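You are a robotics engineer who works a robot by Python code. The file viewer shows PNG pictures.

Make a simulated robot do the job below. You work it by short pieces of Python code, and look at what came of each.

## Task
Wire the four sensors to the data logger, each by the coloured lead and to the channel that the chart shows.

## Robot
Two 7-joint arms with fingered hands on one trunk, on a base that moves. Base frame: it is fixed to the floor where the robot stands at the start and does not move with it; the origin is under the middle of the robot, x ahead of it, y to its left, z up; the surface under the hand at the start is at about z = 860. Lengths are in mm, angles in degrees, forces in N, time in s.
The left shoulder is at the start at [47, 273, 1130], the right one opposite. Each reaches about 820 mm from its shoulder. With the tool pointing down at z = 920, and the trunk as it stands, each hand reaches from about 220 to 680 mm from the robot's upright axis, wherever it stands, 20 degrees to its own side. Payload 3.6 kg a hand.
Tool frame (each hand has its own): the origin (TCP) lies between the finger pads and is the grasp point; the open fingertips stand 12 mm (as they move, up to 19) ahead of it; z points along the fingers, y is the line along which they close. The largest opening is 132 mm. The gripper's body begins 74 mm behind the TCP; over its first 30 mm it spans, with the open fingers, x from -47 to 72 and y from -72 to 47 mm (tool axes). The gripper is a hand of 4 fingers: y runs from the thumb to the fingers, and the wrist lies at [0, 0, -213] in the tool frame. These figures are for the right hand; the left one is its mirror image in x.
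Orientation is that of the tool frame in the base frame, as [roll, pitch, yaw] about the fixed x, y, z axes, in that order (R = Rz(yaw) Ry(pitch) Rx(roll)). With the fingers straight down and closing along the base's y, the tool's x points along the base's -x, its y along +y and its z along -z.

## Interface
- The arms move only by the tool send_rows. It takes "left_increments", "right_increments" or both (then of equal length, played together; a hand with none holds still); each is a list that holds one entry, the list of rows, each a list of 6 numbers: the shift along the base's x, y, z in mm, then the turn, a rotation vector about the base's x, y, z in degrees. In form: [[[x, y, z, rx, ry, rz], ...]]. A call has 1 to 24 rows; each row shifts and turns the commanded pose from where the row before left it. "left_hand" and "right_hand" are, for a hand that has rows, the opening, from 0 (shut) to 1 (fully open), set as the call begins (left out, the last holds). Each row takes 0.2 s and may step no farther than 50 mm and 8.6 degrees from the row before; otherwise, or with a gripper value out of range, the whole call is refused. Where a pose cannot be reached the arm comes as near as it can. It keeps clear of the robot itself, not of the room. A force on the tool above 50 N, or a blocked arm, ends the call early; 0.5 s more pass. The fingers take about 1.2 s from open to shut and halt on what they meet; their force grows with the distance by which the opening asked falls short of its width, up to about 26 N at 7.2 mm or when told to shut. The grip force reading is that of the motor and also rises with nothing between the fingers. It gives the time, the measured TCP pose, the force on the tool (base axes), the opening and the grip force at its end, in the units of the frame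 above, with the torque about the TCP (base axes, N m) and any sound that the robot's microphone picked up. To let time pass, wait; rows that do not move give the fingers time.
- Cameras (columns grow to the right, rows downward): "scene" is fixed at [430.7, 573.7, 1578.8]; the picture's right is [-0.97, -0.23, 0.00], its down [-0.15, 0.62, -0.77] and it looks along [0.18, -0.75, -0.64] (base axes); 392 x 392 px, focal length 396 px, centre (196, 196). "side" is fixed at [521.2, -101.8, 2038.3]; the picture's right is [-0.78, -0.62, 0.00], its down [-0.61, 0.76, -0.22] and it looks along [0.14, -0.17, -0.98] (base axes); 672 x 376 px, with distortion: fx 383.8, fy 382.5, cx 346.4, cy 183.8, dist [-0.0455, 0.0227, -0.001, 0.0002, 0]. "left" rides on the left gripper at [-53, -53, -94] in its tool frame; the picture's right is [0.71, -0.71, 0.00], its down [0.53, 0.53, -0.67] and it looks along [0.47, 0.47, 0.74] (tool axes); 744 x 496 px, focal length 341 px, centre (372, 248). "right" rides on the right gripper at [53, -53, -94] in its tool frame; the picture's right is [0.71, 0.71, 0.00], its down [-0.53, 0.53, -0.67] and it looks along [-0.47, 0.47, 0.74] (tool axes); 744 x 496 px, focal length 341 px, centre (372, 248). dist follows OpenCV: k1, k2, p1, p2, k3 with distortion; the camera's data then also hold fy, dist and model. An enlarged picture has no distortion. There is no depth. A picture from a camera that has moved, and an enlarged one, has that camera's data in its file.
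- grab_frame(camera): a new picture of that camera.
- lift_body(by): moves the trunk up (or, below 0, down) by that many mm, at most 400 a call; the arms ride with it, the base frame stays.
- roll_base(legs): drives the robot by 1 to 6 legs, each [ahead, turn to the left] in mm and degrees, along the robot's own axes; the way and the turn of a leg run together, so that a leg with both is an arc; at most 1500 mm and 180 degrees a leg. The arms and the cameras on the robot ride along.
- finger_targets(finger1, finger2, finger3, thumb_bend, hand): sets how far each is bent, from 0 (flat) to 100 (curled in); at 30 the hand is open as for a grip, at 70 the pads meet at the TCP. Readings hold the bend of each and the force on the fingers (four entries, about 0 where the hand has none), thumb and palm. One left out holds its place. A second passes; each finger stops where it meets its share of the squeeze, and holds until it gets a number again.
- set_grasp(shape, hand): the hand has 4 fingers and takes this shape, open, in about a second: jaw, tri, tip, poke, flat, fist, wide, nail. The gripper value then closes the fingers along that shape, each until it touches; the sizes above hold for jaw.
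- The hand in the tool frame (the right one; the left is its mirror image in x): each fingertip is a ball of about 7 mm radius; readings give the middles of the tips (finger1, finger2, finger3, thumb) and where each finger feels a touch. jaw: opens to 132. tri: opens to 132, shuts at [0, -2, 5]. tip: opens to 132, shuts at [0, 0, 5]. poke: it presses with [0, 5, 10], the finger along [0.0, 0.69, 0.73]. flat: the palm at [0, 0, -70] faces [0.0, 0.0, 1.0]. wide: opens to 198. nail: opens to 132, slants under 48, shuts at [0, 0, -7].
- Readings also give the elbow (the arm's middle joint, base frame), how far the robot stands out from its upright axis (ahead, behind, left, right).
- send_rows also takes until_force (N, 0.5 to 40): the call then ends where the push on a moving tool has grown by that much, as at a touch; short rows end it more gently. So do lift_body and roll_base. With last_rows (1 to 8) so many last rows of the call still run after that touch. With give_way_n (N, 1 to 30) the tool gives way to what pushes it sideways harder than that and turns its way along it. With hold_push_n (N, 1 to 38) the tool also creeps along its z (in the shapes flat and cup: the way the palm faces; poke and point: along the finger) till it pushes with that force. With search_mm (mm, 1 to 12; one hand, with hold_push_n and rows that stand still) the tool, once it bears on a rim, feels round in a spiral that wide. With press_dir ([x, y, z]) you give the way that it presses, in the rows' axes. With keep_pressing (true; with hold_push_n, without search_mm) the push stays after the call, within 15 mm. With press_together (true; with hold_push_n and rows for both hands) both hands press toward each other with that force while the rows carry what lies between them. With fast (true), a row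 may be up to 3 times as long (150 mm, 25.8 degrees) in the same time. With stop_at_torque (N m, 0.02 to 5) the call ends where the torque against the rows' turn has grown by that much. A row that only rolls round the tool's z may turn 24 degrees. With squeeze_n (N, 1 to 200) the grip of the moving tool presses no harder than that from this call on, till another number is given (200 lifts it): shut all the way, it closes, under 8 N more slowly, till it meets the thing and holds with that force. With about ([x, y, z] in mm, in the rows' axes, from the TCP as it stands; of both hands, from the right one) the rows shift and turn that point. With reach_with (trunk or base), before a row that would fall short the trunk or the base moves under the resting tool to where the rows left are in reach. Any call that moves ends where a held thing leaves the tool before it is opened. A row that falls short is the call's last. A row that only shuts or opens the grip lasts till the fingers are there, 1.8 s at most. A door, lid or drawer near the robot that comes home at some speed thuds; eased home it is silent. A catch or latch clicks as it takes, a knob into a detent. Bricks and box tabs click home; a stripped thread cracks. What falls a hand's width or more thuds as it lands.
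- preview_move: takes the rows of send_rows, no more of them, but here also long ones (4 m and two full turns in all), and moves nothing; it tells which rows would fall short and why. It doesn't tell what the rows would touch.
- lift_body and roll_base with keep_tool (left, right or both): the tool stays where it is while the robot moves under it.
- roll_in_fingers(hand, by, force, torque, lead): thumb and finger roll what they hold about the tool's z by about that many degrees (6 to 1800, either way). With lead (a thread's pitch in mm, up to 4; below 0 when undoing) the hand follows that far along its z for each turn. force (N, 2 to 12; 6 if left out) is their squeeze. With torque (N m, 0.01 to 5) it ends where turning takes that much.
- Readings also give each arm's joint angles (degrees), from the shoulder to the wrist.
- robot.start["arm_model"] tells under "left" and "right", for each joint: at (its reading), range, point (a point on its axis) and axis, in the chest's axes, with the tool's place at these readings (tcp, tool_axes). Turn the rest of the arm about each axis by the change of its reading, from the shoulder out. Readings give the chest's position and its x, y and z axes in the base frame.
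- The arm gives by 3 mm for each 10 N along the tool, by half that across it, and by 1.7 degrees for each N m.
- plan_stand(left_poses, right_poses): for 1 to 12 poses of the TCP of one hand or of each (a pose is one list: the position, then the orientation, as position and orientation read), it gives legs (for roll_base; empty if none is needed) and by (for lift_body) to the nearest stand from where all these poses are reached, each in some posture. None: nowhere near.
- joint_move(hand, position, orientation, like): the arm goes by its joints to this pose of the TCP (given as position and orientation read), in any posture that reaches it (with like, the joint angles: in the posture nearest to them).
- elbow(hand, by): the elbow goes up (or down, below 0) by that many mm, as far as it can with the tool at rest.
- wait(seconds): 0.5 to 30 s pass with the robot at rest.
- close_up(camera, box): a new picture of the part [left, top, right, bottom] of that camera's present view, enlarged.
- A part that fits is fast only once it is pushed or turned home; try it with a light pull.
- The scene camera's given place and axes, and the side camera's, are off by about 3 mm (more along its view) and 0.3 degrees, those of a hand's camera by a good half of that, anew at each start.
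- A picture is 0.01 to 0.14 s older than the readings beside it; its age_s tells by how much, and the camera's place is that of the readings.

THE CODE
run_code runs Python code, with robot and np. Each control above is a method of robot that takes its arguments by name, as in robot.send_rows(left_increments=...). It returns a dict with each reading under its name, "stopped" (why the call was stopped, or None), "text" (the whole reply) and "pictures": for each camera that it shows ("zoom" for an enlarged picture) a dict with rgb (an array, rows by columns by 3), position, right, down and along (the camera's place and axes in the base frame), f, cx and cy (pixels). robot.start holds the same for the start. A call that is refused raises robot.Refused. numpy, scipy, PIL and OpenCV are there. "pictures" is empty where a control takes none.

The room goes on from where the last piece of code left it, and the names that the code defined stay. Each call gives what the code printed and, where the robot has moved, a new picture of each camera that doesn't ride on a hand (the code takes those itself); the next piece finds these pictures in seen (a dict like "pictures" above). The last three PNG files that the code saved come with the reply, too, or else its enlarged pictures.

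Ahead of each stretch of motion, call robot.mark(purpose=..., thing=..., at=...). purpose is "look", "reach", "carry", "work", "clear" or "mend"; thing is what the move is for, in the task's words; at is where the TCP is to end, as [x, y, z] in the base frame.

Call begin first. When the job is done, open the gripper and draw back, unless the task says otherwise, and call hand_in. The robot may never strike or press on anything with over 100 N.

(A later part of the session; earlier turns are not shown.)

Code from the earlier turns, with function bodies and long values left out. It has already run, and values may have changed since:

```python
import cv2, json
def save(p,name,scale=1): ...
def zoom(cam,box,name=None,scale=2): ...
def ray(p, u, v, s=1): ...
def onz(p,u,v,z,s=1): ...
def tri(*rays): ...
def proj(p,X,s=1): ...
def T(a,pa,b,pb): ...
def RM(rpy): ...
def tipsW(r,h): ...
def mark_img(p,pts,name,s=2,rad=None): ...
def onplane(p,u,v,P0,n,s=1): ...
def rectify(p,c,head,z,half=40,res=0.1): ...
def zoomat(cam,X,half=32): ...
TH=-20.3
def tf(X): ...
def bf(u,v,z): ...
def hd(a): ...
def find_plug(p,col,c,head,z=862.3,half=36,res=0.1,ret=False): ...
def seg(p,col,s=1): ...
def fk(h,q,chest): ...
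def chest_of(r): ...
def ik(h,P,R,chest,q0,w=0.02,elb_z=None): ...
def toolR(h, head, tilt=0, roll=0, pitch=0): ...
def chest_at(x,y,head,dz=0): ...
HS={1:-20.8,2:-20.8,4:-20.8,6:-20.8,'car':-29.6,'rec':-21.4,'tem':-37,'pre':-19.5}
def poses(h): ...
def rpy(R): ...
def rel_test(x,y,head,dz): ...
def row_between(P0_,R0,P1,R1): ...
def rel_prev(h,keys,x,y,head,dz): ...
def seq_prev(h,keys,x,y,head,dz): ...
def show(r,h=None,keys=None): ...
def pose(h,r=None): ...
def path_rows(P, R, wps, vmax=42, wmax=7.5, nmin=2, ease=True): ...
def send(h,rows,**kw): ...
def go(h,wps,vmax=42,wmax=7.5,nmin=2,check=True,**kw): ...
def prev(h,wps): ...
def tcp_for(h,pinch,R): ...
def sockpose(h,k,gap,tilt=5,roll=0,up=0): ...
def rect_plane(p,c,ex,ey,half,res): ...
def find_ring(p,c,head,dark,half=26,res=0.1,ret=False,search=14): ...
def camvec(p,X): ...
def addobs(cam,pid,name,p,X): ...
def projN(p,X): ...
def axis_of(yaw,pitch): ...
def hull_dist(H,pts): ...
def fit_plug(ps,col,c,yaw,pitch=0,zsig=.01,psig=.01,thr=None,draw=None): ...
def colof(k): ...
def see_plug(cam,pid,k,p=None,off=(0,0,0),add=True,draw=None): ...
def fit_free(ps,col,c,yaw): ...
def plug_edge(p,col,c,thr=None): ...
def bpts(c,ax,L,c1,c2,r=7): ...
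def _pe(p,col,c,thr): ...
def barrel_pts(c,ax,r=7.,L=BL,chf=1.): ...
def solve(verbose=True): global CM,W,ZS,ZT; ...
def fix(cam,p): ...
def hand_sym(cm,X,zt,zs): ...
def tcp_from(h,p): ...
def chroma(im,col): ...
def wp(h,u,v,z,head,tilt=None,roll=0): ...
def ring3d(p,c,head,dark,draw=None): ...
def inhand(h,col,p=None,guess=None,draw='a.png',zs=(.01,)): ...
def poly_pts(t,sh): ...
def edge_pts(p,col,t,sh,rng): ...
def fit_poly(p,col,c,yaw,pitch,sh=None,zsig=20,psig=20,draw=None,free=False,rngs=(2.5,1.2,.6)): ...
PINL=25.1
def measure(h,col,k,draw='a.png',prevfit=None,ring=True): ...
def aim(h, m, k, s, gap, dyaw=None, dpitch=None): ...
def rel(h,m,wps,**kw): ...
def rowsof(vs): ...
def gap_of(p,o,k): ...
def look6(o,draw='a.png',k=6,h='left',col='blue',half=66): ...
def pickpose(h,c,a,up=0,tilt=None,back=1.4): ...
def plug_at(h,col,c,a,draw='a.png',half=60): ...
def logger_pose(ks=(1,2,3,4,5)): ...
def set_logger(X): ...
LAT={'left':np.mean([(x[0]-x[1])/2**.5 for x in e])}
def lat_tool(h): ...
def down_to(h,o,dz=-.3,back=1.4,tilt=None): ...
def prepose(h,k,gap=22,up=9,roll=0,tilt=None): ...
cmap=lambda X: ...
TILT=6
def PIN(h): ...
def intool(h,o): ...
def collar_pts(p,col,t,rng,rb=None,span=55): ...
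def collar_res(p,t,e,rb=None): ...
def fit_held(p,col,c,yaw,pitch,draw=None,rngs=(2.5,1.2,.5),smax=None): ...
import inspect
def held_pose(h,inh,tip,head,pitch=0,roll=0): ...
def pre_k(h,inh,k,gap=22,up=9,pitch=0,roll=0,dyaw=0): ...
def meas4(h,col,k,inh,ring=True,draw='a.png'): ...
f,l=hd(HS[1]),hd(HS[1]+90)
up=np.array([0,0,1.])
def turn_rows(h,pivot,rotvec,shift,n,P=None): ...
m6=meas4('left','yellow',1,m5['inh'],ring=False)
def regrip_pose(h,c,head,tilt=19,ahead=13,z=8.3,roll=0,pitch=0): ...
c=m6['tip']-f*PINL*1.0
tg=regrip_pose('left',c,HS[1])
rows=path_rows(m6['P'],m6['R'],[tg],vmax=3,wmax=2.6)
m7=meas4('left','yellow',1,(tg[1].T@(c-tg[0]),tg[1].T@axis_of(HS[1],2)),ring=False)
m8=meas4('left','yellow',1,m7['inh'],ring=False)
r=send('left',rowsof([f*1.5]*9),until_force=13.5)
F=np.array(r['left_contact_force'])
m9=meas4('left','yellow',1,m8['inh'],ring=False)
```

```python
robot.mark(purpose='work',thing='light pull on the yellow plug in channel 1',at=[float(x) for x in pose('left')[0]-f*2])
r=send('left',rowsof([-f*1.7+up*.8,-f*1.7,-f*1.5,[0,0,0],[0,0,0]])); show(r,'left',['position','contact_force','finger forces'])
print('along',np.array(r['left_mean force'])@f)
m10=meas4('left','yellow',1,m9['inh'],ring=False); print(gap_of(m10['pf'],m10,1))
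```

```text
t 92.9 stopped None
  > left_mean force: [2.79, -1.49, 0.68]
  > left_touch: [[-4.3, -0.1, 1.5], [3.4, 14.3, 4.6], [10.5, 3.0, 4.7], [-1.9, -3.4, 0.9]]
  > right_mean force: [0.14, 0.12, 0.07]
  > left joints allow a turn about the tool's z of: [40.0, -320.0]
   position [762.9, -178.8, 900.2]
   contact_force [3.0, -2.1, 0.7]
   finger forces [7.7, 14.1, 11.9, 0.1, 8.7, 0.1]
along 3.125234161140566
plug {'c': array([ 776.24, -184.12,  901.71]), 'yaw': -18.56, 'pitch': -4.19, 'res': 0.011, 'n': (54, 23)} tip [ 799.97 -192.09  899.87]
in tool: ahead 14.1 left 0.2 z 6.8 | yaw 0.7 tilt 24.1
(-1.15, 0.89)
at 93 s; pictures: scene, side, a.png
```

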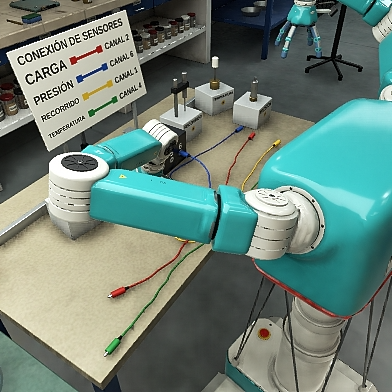

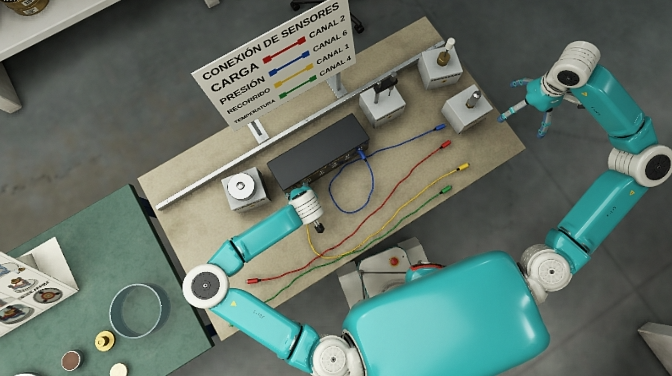

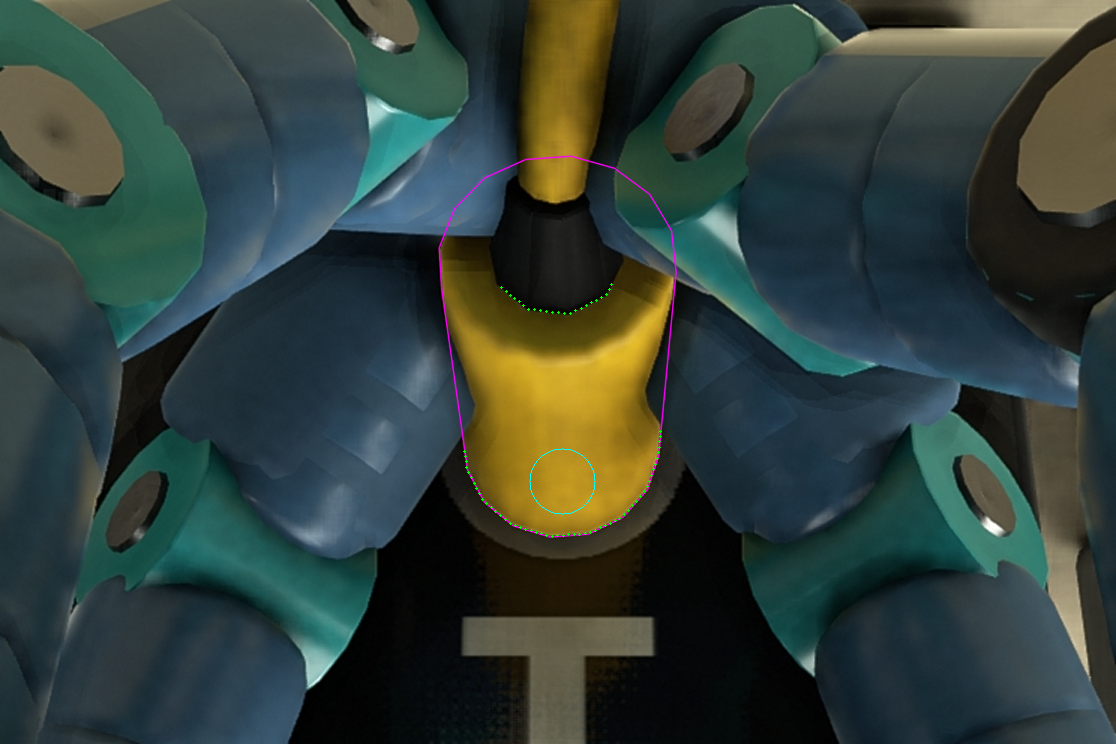

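```python
def locate(col,c,a,cams=('side','scene')):
    out=[]
    for cam in cams:
        p=fix(cam,zoomat(cam,c,22 if cam=='side' else 26)); g=chroma(p['rgb'],col); 
        save(p,'a.png' if cam=='side' else 'b.png')
        m=(g>0.5*np.percentile(g,99.5)).astype(np.uint8); ppm=p['f']/((np.array(c)-p['position'])@p['along'])
        k=int(8*ppm)|1; m=cv2.morphologyEx(m,cv2.MORPH_OPEN,cv2.getStructuringElement(cv2.MORPH_ELLIPSE,(k,k)))
        n,lab,st,cen=cv2.connectedComponentsWithStats(m)
        if n<2: print(cam,'none'); continue
        i=1+np.argmax(st[1:,4]); ys,xs=np.nonzero(lab==i); idx=np.linspace(0,len(xs)-1,600).astype(int)
        X=np.array([onz(p,(xs[j]+.5,ys[j]+.5),866.7) for j in idx]); cc=X.mean(0); w,v=np.linalg.eigh(np.cov(X[:,:2].T)); an=np.degrees(np.arctan2(v[1,1],v[0,1]))
        an=(an-a+90)%180-90+a; print(cam,cc,round(an,1),'len',np.sqrt(12*w[1]).round(1)); out.append((cc,an))
    return out
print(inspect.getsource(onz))
ps=fix('side',robot.grab_frame(camera='side')['pictures']['side'])
c0=onz(ps,(256,281),866.7); print(c0,tf(c0))
lo=locate('red',c0,50)
save(zoom('side',[180,150,480,350]),'c.png',2)
```

```text
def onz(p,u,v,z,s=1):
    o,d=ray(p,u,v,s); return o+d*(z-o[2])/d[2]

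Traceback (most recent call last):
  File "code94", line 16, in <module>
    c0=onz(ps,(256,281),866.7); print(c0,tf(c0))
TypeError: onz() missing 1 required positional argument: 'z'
at 93 s; pictures: none, as the robot has not moved
```

```python
src=inspect.getsource(locate).replace("onz(p,(xs[j]+.5,ys[j]+.5),866.7)","onz(p,xs[j]+.5,ys[j]+.5,866.7)"); exec(src)
c0=onz(ps,256,281,866.7); print(c0,tf(c0))
lo=locate('red',c0,50)
save(zoom('side',[180,150,480,350]),'c.png',2)
```

```text
[713.45  97.21 866.7 ] [635.41 338.69 866.7 ]
side [721.37 104.01 866.7 ] 45.3 len 30.1
scene [720.31 102.93 866.7 ] 47.1 len 30.1
at 93 s; pictures: a.png, b.png, c.png
```

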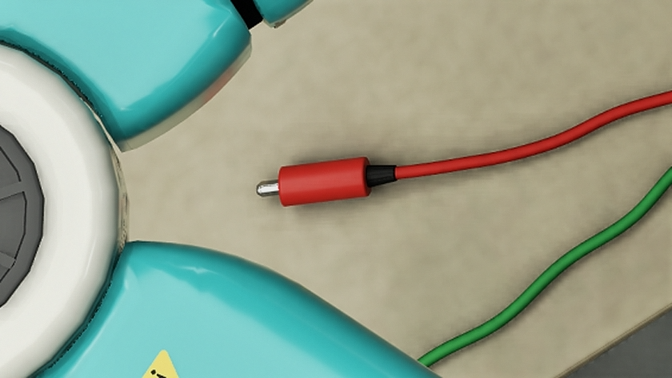

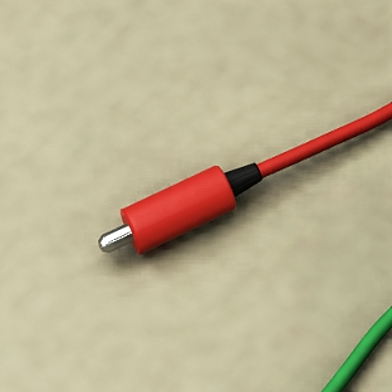

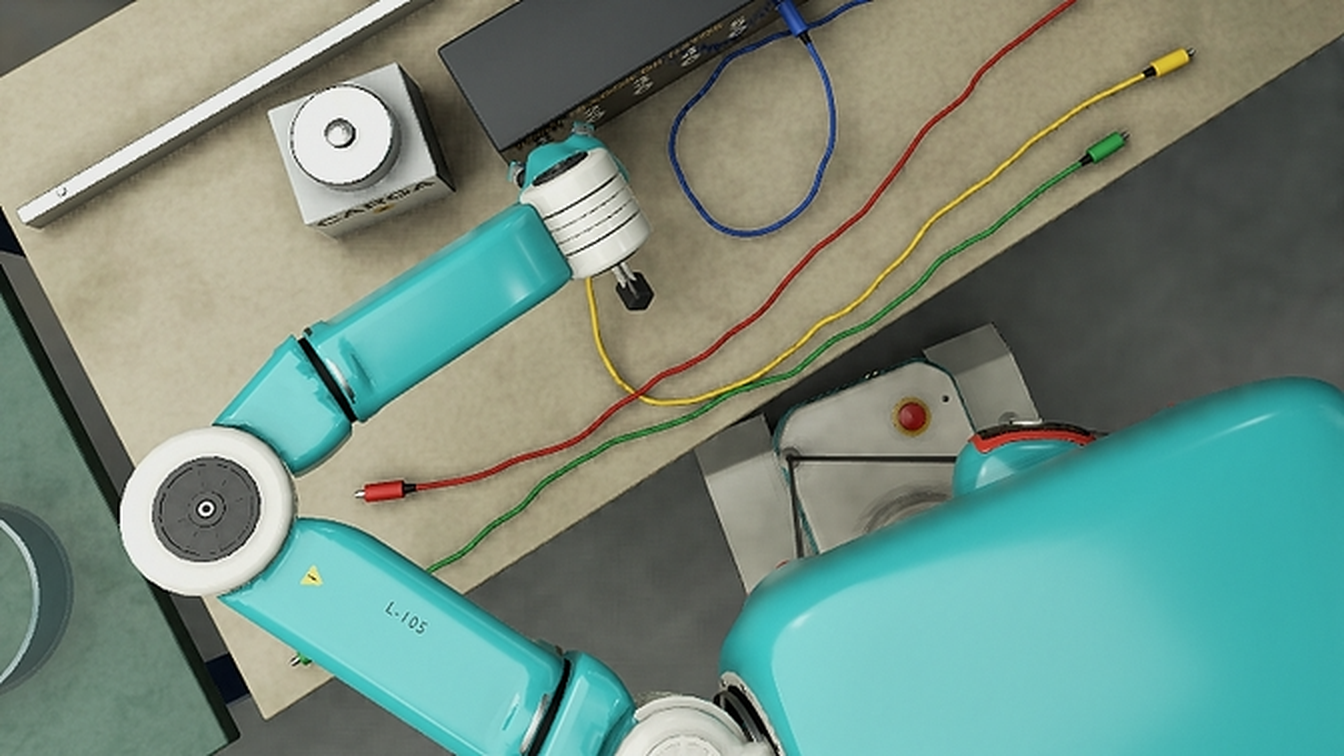

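```python
W['redL']=np.array([721,103.6,866.7]); aR=46
P,R=pose('left')
w0=(P-R[:,2]*32-f*2,R)
hv=pickpose('left',W['redL'],aR,up=19,back=2.2)
Rm=toolR('left',10,10); wm=(np.array([735,-60,945.]),Rm)
hv2=(hv[0]+np.array([0,-14,16]),toolR('left',aR-4,TILT))
rows=path_rows(P,R,[w0,wm,hv2,hv],vmax=42); print(len(rows)); print(np.round(rows,1))
print(robot.preview_move(left_increments=[[[0,0,0,0,0,0]]+rows])['text'][:300])
```

```text
10
[[-10.5   3.   27.1   0.    0.    0. ]
 [ -7.   16.4   9.6   0.2   2.3   6.8]
 [ -3.9  31.9   5.    0.2   2.7   8. ]
 [ -3.2  38.4   2.5   0.2   2.7   8. ]
 [ -4.5  36.1   0.4   0.1   2.3   8.1]
 [ -7.5  36.4  -3.7  -0.5   1.    8.4]
 [ -8.4  37.9  -8.6  -0.5   1.    8.4]
 [ -6.1  36.6 -12.8  -0.5   1.    8.4]
 [ -1.3  24.7 -12.9  -0.3   0.6   6.3]
 [  0.   10.2 -13.   -0.   -0.    2.9]]
every row is in reach
left fingertips at the last pose, as now bent (base frame): [[709.0, 87.0, 891.0], [725.0, 94.0, 891.0], [709.0, 108.0, 891.0], [704.0, 94.0, 891.0]]
at 93 s; pictures: scene, side
```

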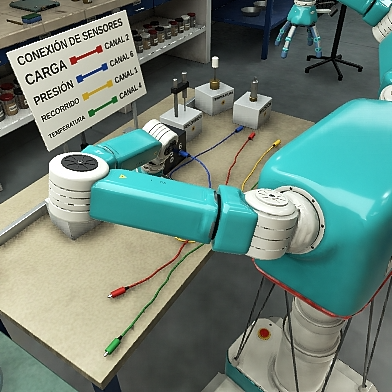

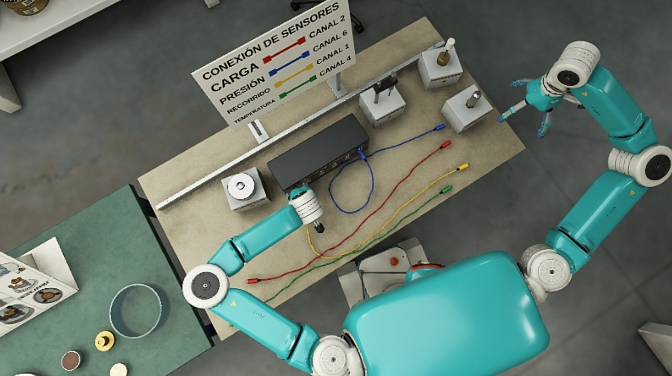

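```python
def release(h,k,val=0.18,dist=32):
    P,R=pose(h); d=-R[:,2]*dist-hd(HS[k])*2
    return send(h,rowsof([[0,0,0],d*.25,d*.5,d*.25]),**{h+'_hand':val})
robot.mark(purpose='clear',thing='yellow plug in channel 1',at=[float(x) for x in w0[0]])
r=release('left',1); show(r,'left',['position','contact_force','finger forces','fingertips'])
save(zoomat('left',W[1]-f*12,70),'b.png')
robot.mark(purpose='reach',thing='red lead, left plug',at=[float(x) for x in pickpose('left',W['redL'],aR,back=2.2)[0]])
r=go('left',[wm,hv2,hv]); show(r,'left',['position','orientation','contact_force','joint angles','fingertips'])
o=plug_at('left','red',W['redL'],aR); intool('left',o)
```

```text
t 94.7 stopped None
  > left joints allow a turn about the tool's z of: [40.0, -310.0]
   position [748.0, -174.7, 931.1]
   contact_force [0.3, 0.4, -0.5]
   finger forces [0.1, 0.0, 0.0, 0.0, 0.0, 0.0]
   fingertips [[-25.3, 0.7, 6.1], [0.8, 23.5, 4.9], [24.4, 0.6, 4.3], [-0.3, -24.2, 5.7]]
t 97.2 stopped None
  > left joints allow a turn about the tool's z of: [70.0, -270.0]
   position [711.1, 95.2, 892.9]
   orientation [175.5, -4.2, 90.9]
   contact_force [-0.4, 0.7, -0.2]
   joint angles [79.4, 110.5, -87.7, 140.2, -91.4, 72.9, -102.0]
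   fingertips [[-25.3, 0.7, 6.1], [0.8, 23.5, 4.9], [24.4, 0.6, 4.3], [-0.3, -24.2, 5.7]]
{'c': array([721.47, 103.41, 867.57]), 'yaw': 45.49, 'pitch': -0.88, 'res': 0.025, 'n': 196} moved [ 0.47 -0.19  0.87]
in tool: ahead 9.6 left -0.5 z 28.7 | yaw -0.3 tilt 7.1
at 97 s; pictures: scene, side, b.png, a.png
```

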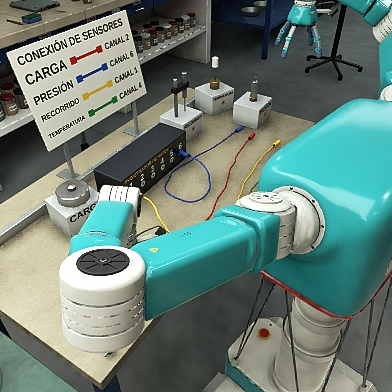

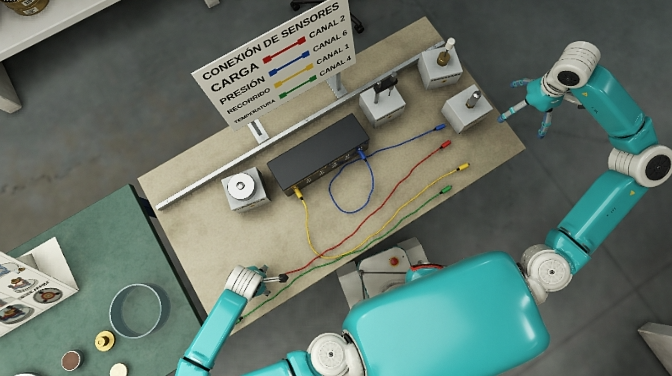

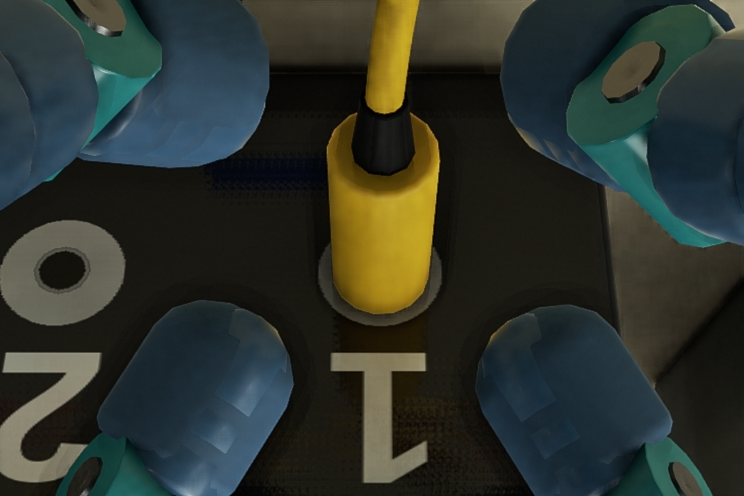

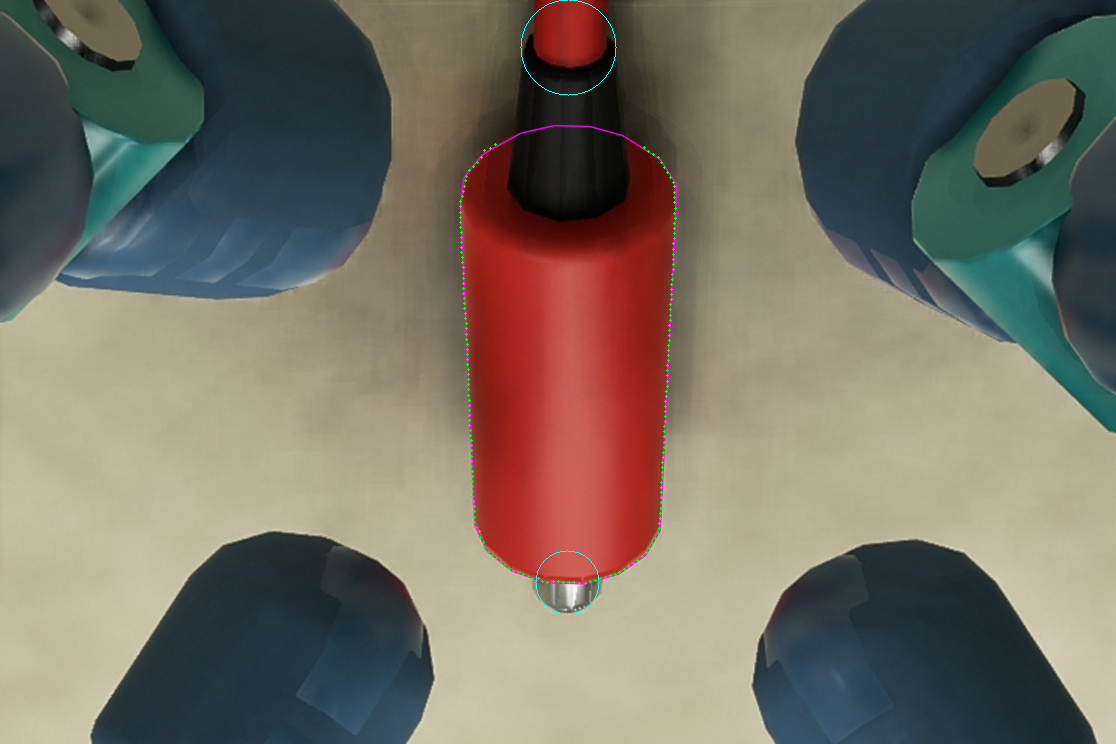

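```python
r=down_to('left',o,dz=-1.2,back=2.2); show(r,'left',['position','orientation','contact_force','finger forces'])
o2=plug_at('left','red',o['c'],o['yaw']); x=intool('left',o2)
```

```text
to [711.65  91.82 874.56]
t 98.1 stopped None
  > left_touch: [[-25.1, -5.0, 12.9], -, -, [-4.1, -26.0, 12.7]]
  > left joints allow a turn about the tool's z of: [70.0, -270.0]
   position [710.7, 91.0, 875.3]
   orientation [176.4, -4.5, 90.9]
   contact_force [0.8, 0.8, 1.6]
   finger forces [0.5, 0.0, 0.0, 0.0, 1.5, 0.0]
{'c': array([720.08, 101.71, 866.72]), 'yaw': 45.54, 'pitch': -0.8, 'res': 0.029, 'n': 187} moved [-1.39 -1.69 -0.85]
in tool: ahead 14.2 left 2.8 z 10.7 | yaw -0.4 tilt 6.9
at 98 s; pictures: scene, side, a.png
```

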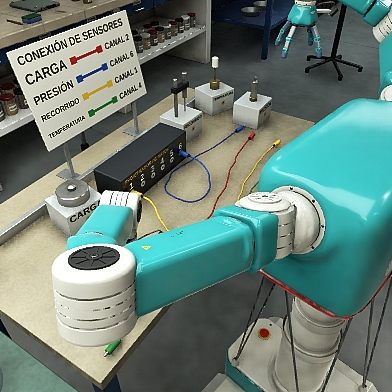

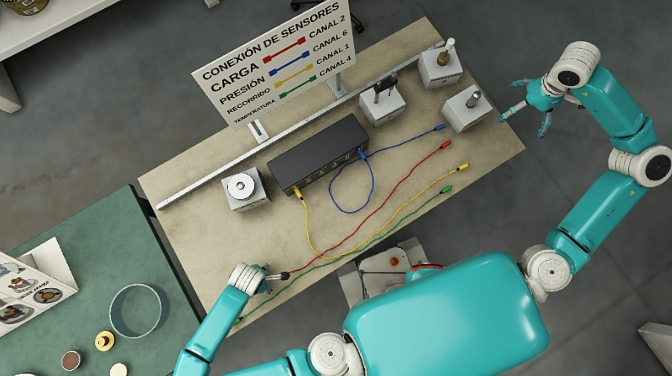

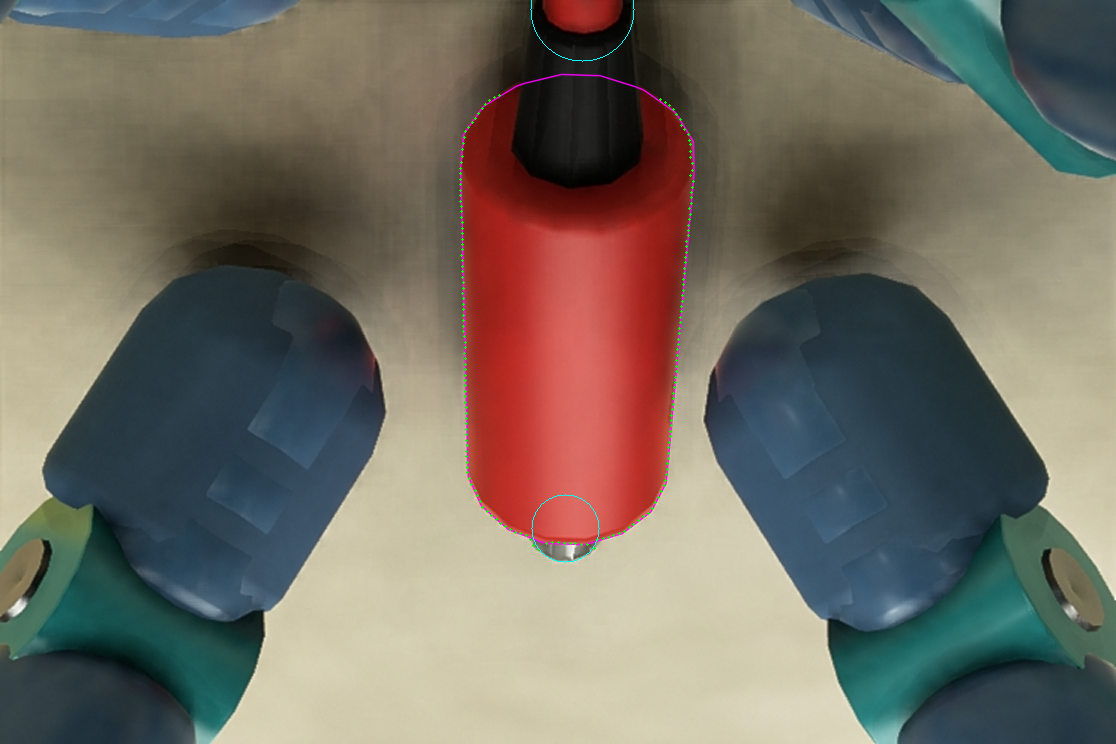

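```python
lp=hd(o2['yaw']+90)
r=send('left',rowsof([lp*1.3,-up*.3,-up*.4,[0,0,0],[0,0,0]]),left_hand=0,squeeze_n=12); show(r,'left',['position','orientation','contact_force','finger forces','fingertips'])
mg=meas4('left','red','car',x,ring=False)
X=logger_pose((2,3,4,5))
p=fix('scene',zoomat('scene',W['car'])); print(find_ring(p,W['car'],HS['car'],False)); save(p,'b.png',2)
```

```text
t 99.6 stopped None
  > left_mean force: [-0.09, -0.28, 3.01]
  > left_touch: [[-9.2, -3.9, 11.2], -, [14.3, 3.5, 6.4], [-3.9, -10.6, 6.4]]
  > right_mean force: [-0.09, -0.05, 0.01]
  > left joints allow a turn about the tool's z of: [70.0, -270.0]
   position [711.5, 90.2, 874.2]
   orientation [176.3, -4.4, 90.9]
   contact_force [-0.1, -0.7, 3.2]
   finger forces [4.5, 0.3, 0.5, 0.0, 0.5, 0.1]
   fingertips [[-10.6, -0.1, 5.2], [0.8, 17.5, 5.0], [19.0, -0.3, 6.0], [-0.1, -13.5, 5.8]]
plug {'c': array([720.63, 102.27, 866.56]), 'yaw': 46.4, 'pitch': -0.72, 'res': 0.015, 'n': (67, 23)} tip [737.94 120.44 866.25]
in tool: ahead 13.7 left 2.1 z 9.7 | yaw 0.5 tilt 6.8
2 scene [ 778.68 -233.41  899.53] [-0.   -0.05 -0.  ] (np.float64(9.008849864867123), 0.05001206703339811)
   both (array([ 778.67, -233.41,  899.53]), [0.0021726698546971255, 0.0021726698549050117])
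3 scene [ 763.5  -276.88  899.53] [ 0.   -0.04 -0.  ] (np.float64(9.003318899884023), 0.050522935618723785)
   both (array([ 763.47, -276.73,  899.65]), [0.024268153671662584, 0.024268153671569183])
4 scene [ 748.31 -320.18  899.53] [-0.    0.14 -0.  ] (np.float64(9.042809466030938), 0.06128899441329949)
   both (array([ 748.33, -320.28,  899.45]), [0.02090601947043849, 0.02090601947067557])
5 scene [ 733.13 -363.77  899.53] [ 0.    0.02 -0.  ] (np.float64(9.01170536698192), 0.05962023274319783)
   both (array([ 733.21, -363.85,  899.47]), [0.042806098615078066, 0.04280609861482589])
(array([864.11, -67.62, 899.55]), np.float64(8.972190297540664), 0.03147263588547311)
at 100 s; pictures: scene, side, a.png, b.png
```

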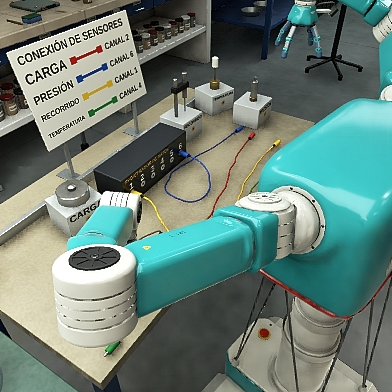

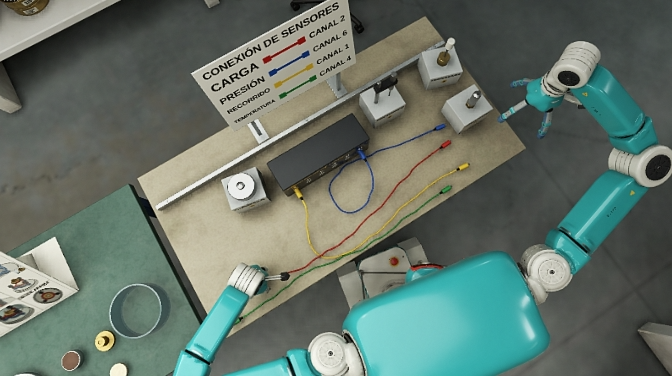

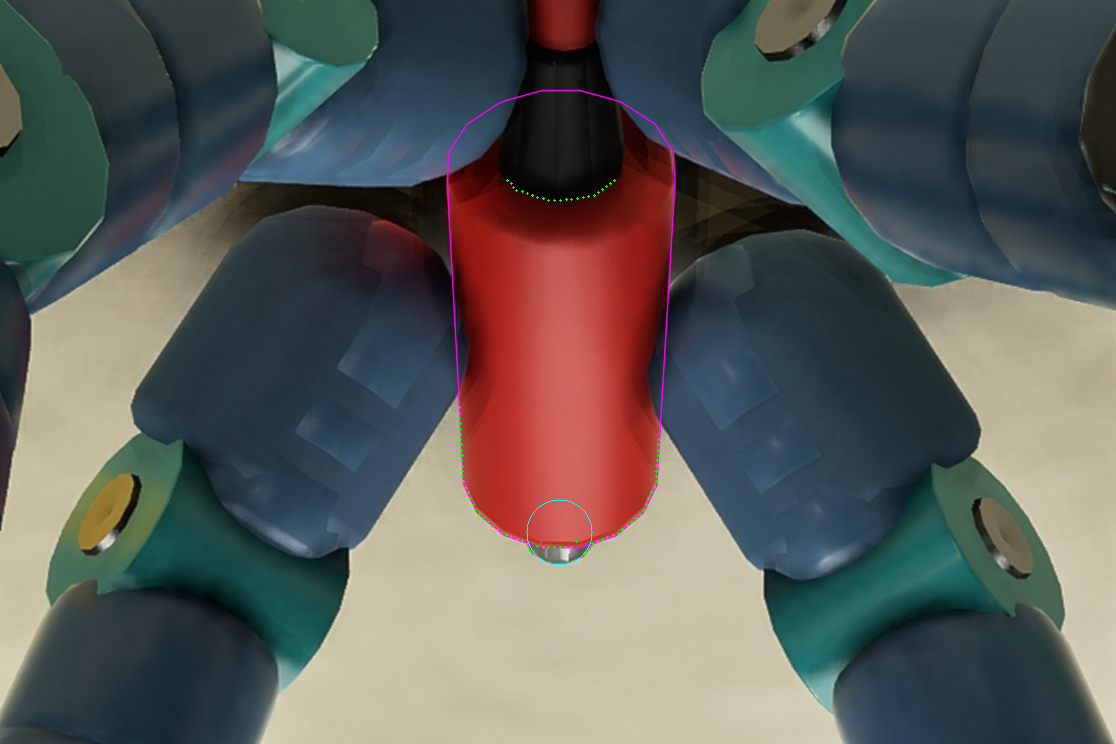

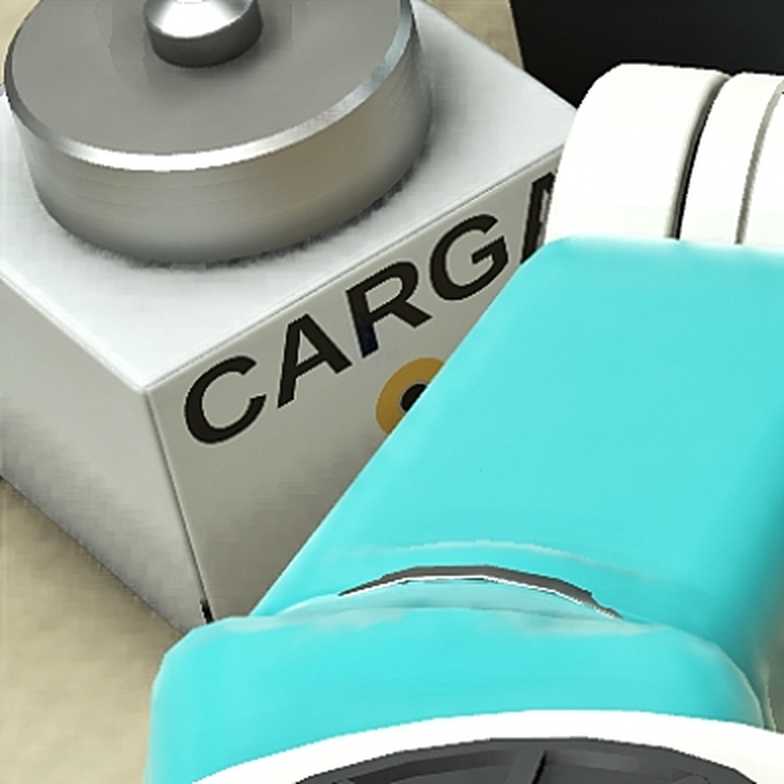

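```python
r=send('left',rowsof([up*.8,[0,0,0],[0,0,0]]),left_hand=0,squeeze_n=12); show(r,'left',['position','contact_force','grasp_force','finger forces','fingertips'])
mg=meas4('left','red','car',mg['inh'],ring=False)
```

```text
t 100.3 stopped None
  > left_mean force: [0.41, 0.02, 0.73]
  > left_touch: [[-5.3, -2.3, 5.3], [3.4, 10.3, 5.0], [12.9, 3.1, 5.5], [-3.8, -7.8, 5.2]]
  > right_mean force: [-0.25, -0.01, -0.17]
  > left joints allow a turn about the tool's z of: [70.0, -270.0]
   position [711.1, 90.4, 872.9]
   contact_force [-0.1, 0.7, 1.6]
   grasp_force 12.0
   finger forces [7.3, 9.8, 10.1, 0.0, 7.1, 0.0]
   fingertips [[-8.9, -0.1, 4.5], [0.0, 13.3, 4.0], [16.4, 0.0, 4.3], [-0.2, -11.8, 4.1]]
plug {'c': array([720.35, 102.4 , 866.43]), 'yaw': 45.49, 'pitch': -1.01, 'res': 0.019, 'n': (57, 20)} tip [737.95 120.3  865.99]
in tool: ahead 14.1 left 2.0 z 9.4 | yaw -0.4 tilt 7.0
at 100 s; pictures: scene, side, a.png
```

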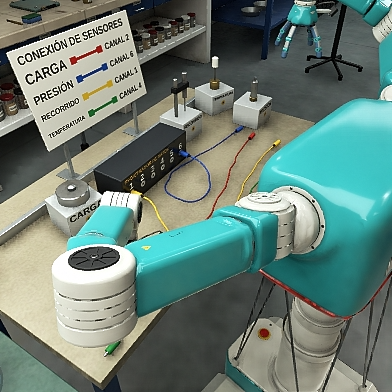

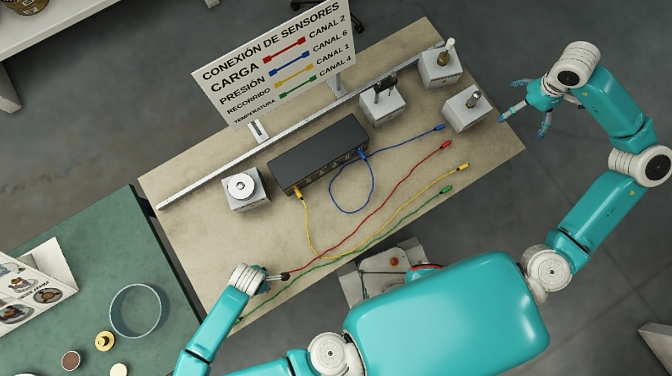

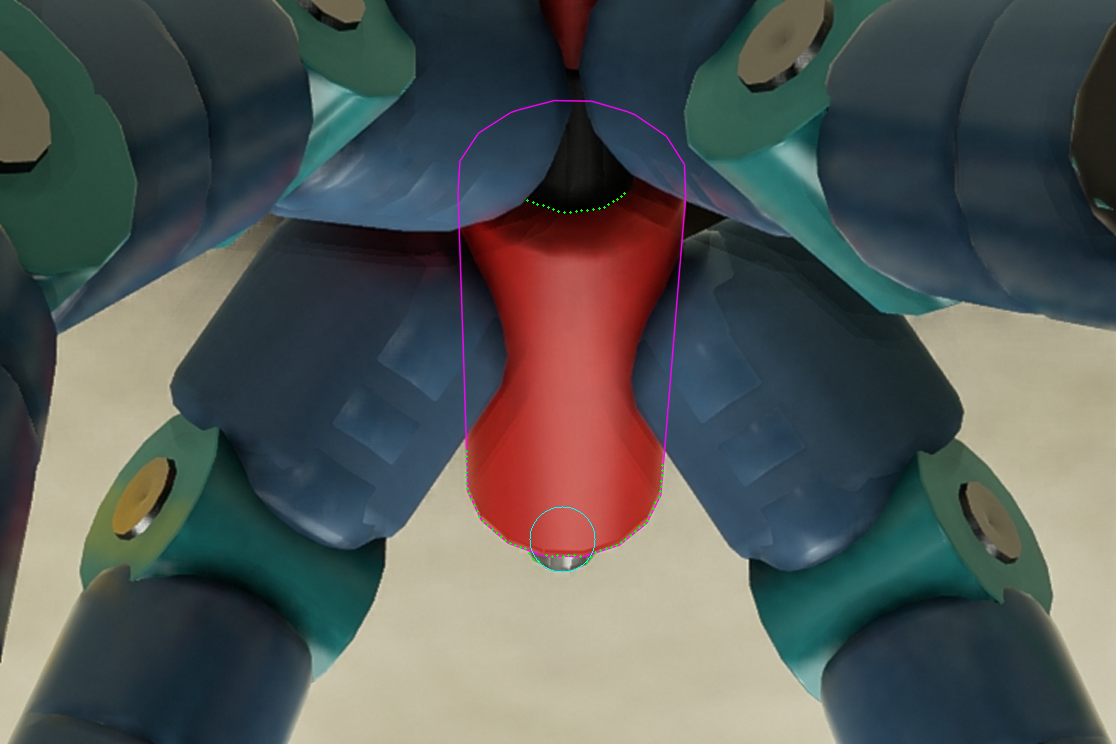

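```python
inh=mg['inh']
print(tf(mg['tip']),tf(W['car']))
def hp(h,inh,u,v,z,head,roll=0,pitch=0): return held_pose(h,inh,bf(u,v,z),head+TH,pitch,roll)
for roll in(0,-10,-15,-20,-28):
    wps=[hp('left',inh,668,368,884,60),hp('left',inh,745,318,902,35,roll*.4),pre_k('left',inh,'car',22,9,roll=roll),pre_k('left',inh,'car',-12,0,roll=roll),regrip_pose('left',W['car']-hd(HS['car'])*20,HS['car'],roll=roll)]
    print(roll,prev('left',wps))
```

```text
[650.38 368.85 865.99] [833.89 236.35 899.55]
0 left hand would fall short: row 3, 4, 5 (row 3: joint 7 at its end (1 is at the shoulder); short by 6.0 mm and 3.0 degrees; another posture of the arm reaches the last pose; with reach_with the robot looks for a place from which the rows are in reach)
-10 every row is in reach
-15 every row is in reach
-20 every row is in reach
-28 every row is in reach
at 100 s; pictures: scene, side
```

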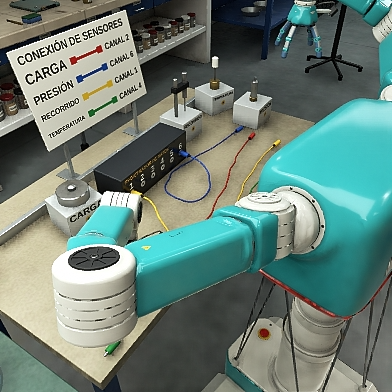

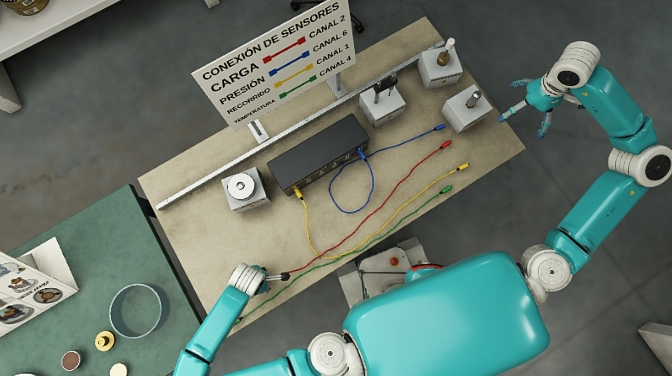

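```python
ROLL=-12
robot.mark(purpose='carry',thing='red lead to the CARGA sensor',at=[float(x) for x in pre_k('left',inh,'car',0,0,roll=ROLL)[0]])
wps=[hp('left',inh,660,368,882,63),hp('left',inh,745,322,902,35,ROLL*.4),pre_k('left',inh,'car',22,9,pitch=1,roll=ROLL)]
r=go('left',wps,vmax=30,wmax=6.5); show(r,'left',['position','orientation','contact_force','finger forces','joint angles'])
m=meas4('left','red','car',inh)
save(robot.grab_frame(camera='left')['pictures']['left'],'b.png',1.5)
```

```text
t 103.2 stopped None
  > left_touch: [[-5.2, -2.6, 5.2], [2.6, 10.5, 5.1], [12.6, 3.0, 5.0], [-3.5, -7.9, 5.8]]
  > left joints allow a turn about the tool's z of: [0.0, -340.0]
   position [807.5, -38.6, 916.2]
   orientation [-177.1, -14.2, 14.4]
   contact_force [0.1, 0.0, 0.0]
   finger forces [7.7, 9.8, 9.9, 0.0, 7.3, 0.1]
   joint angles [89.2, 80.2, -87.0, 118.8, -95.4, 82.0, -167.1]
plug {'c': array([821.98, -45.29, 910.45]), 'yaw': -29.45, 'pitch': 0.29, 'res': 0.022, 'n': (56, 19)} tip [843.83 -57.63 910.58]
in tool: ahead 13.8 left 2.1 z 9.4 | yaw -0.1 tilt 8.0
socket by size [862.23 -68.18 901.05] ahead 21.21 left -0.09 up -9.53
socket on plane [863.5  -68.69 900.19] ahead 22.56 left 0.09 up -10.39
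ring r (np.float64(9.079690919801203), 0.026526212731323717)
at 103 s; pictures: scene, side, a.png, c.png, b.png
```

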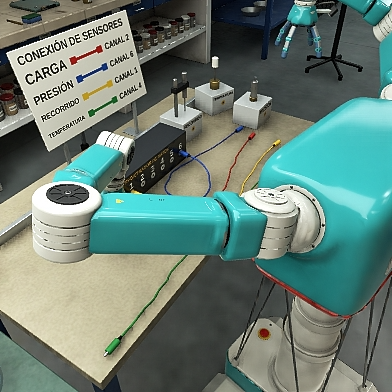

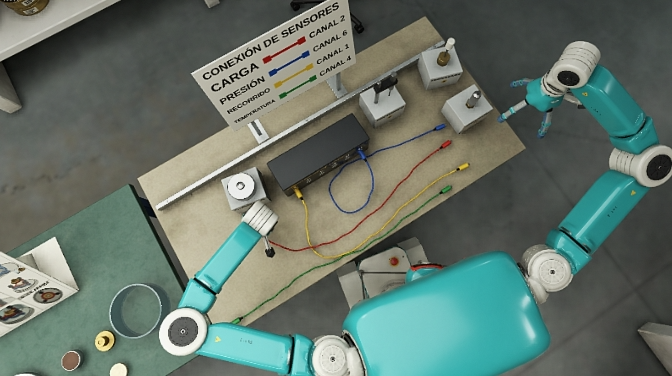

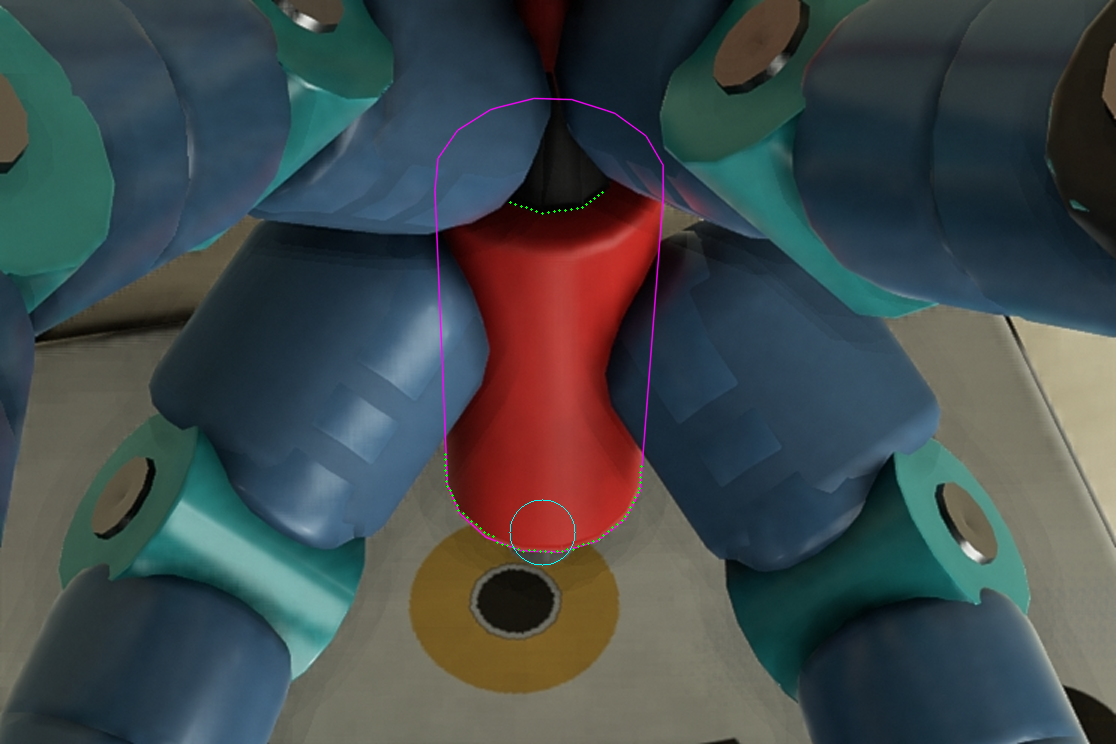

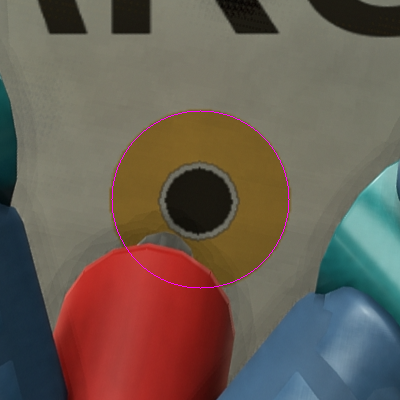

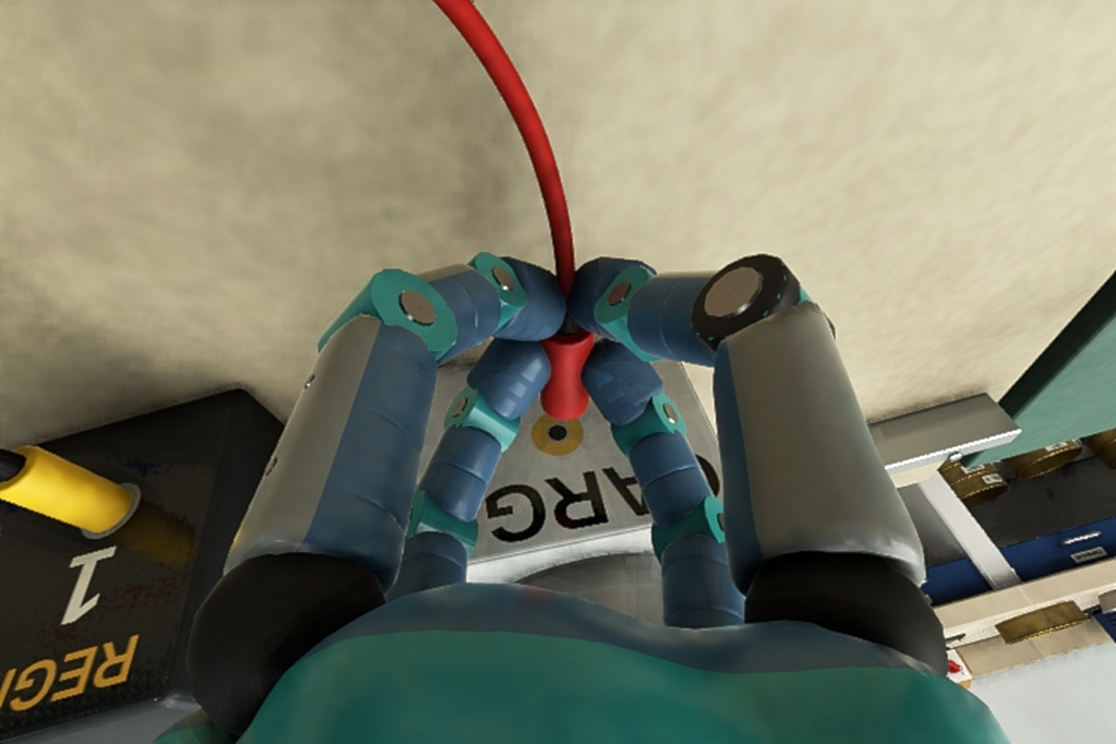

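```python
def s_eff(m):
    d=m['pf']['position']-m['s_size']; return m['s_size']+d/np.linalg.norm(d)*.8
def offs(m,k):
    e=s_eff(m)-m['tip']; v=np.array([e@hd(HS[k]),e@hd(HS[k]+90),e[2]]); print('to go: ahead %.2f left %.2f up %.2f'%tuple(v)); return v
k='car'; f,l=hd(HS[k]),hd(HS[k]+90)
tg=aim('left',m,k,s_eff(m),4,dpitch=1-m['pitch'])
r=rel('left',m,[tg],vmax=8); show(r,'left',['position','orientation','contact_force','finger forces','joint angles'])
m2=meas4('left','red',k,m['inh']); v=offs(m2,k)
```

```text
t 104.1 stopped None
  > left_touch: [[-5.3, -3.8, 5.5], [2.7, 10.0, 4.9], [13.0, 2.7, 4.8], [-2.3, -7.3, 5.4]]
  > left joints allow a turn about the tool's z of: [0.0, -340.0]
   position [821.1, -46.3, 906.5]
   orientation [-177.5, -14.7, 14.5]
   contact_force [0.2, -0.3, -0.3]
   finger forces [7.6, 9.8, 10.0, 0.0, 7.3, 0.0]
   joint angles [88.0, 78.2, -87.3, 115.6, -96.9, 80.6, -168.1]
plug {'c': array([837.39, -52.51, 899.74]), 'yaw': -29.53, 'pitch': 2.0, 'res': 0.026, 'n': (55, 19)} tip [859.22 -64.88 900.61]
in tool: ahead 15.5 left 2.1 z 11.1 | yaw -0.0 tilt 7.0
socket by size [861.5  -67.47 901.51] ahead 3.27 left -1.12 up 0.90
socket on plane [863.71 -68.33 900.05] ahead 5.61 left -0.78 up -0.57
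ring r (np.float64(9.153851171640335), 0.004985268485786953)
to go: ahead 2.59 left -1.22 up 1.32
at 104 s; pictures: scene, side, a.png, c.png
```

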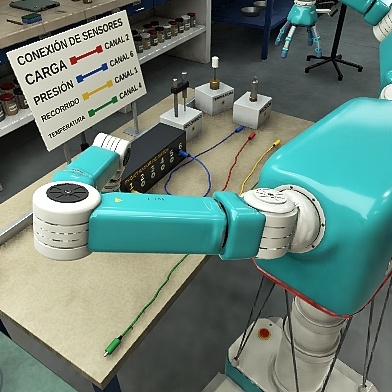

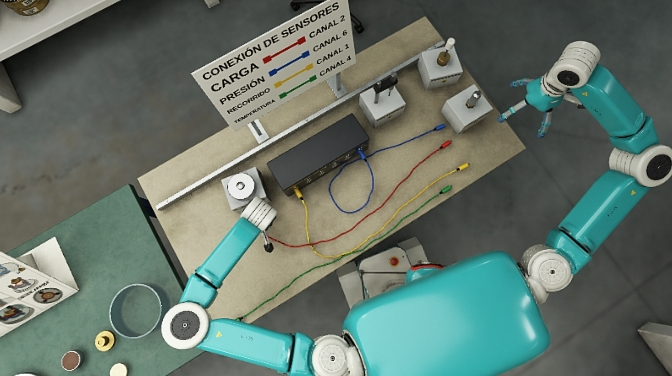

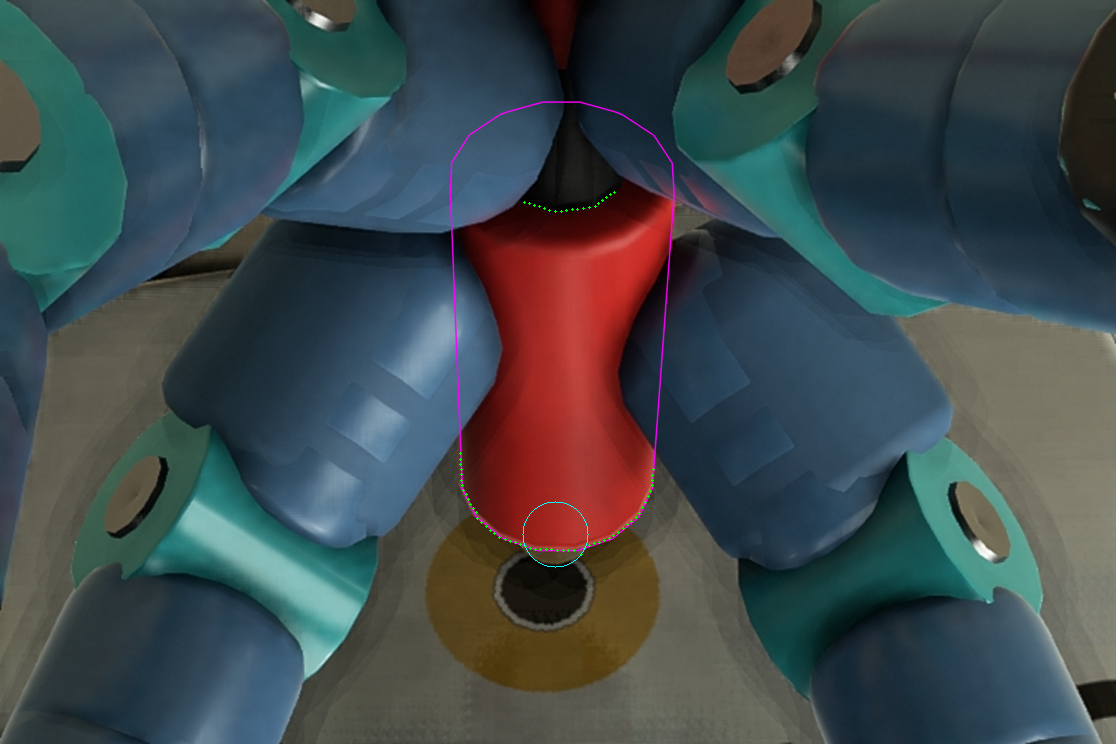

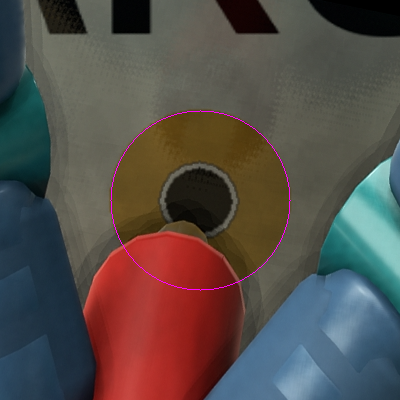

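```python
def with_inh(m,inh):
    o=dict(m); o['inh']=inh; o['c']=m['P']+m['R']@inh[0]; o['ax']=m['R']@inh[1]; o['tip']=o['c']+o['ax']*PINL
    o['yaw']=np.degrees(np.arctan2(o['ax'][1],o['ax'][0])); o['pitch']=np.degrees(np.arcsin(o['ax'][2])); return o
for i_ in(mg['inh'],m['inh']): offs(with_inh(m2,i_),k); print(with_inh(m2,i_)['pitch'])
print(tcp_from('left',m2['pf'])[0],tcp_from('left',m2['rp'])[0])
```

```text
to go: ahead 4.21 left -0.62 up -0.09
1.8674807681221142
to go: ahead 4.48 left -0.96 up 0.39
0.942455707394283
[820.66 -47.59 907.72] [820.66 -47.59 907.72]
at 104 s; pictures: none, as the robot has not moved
```

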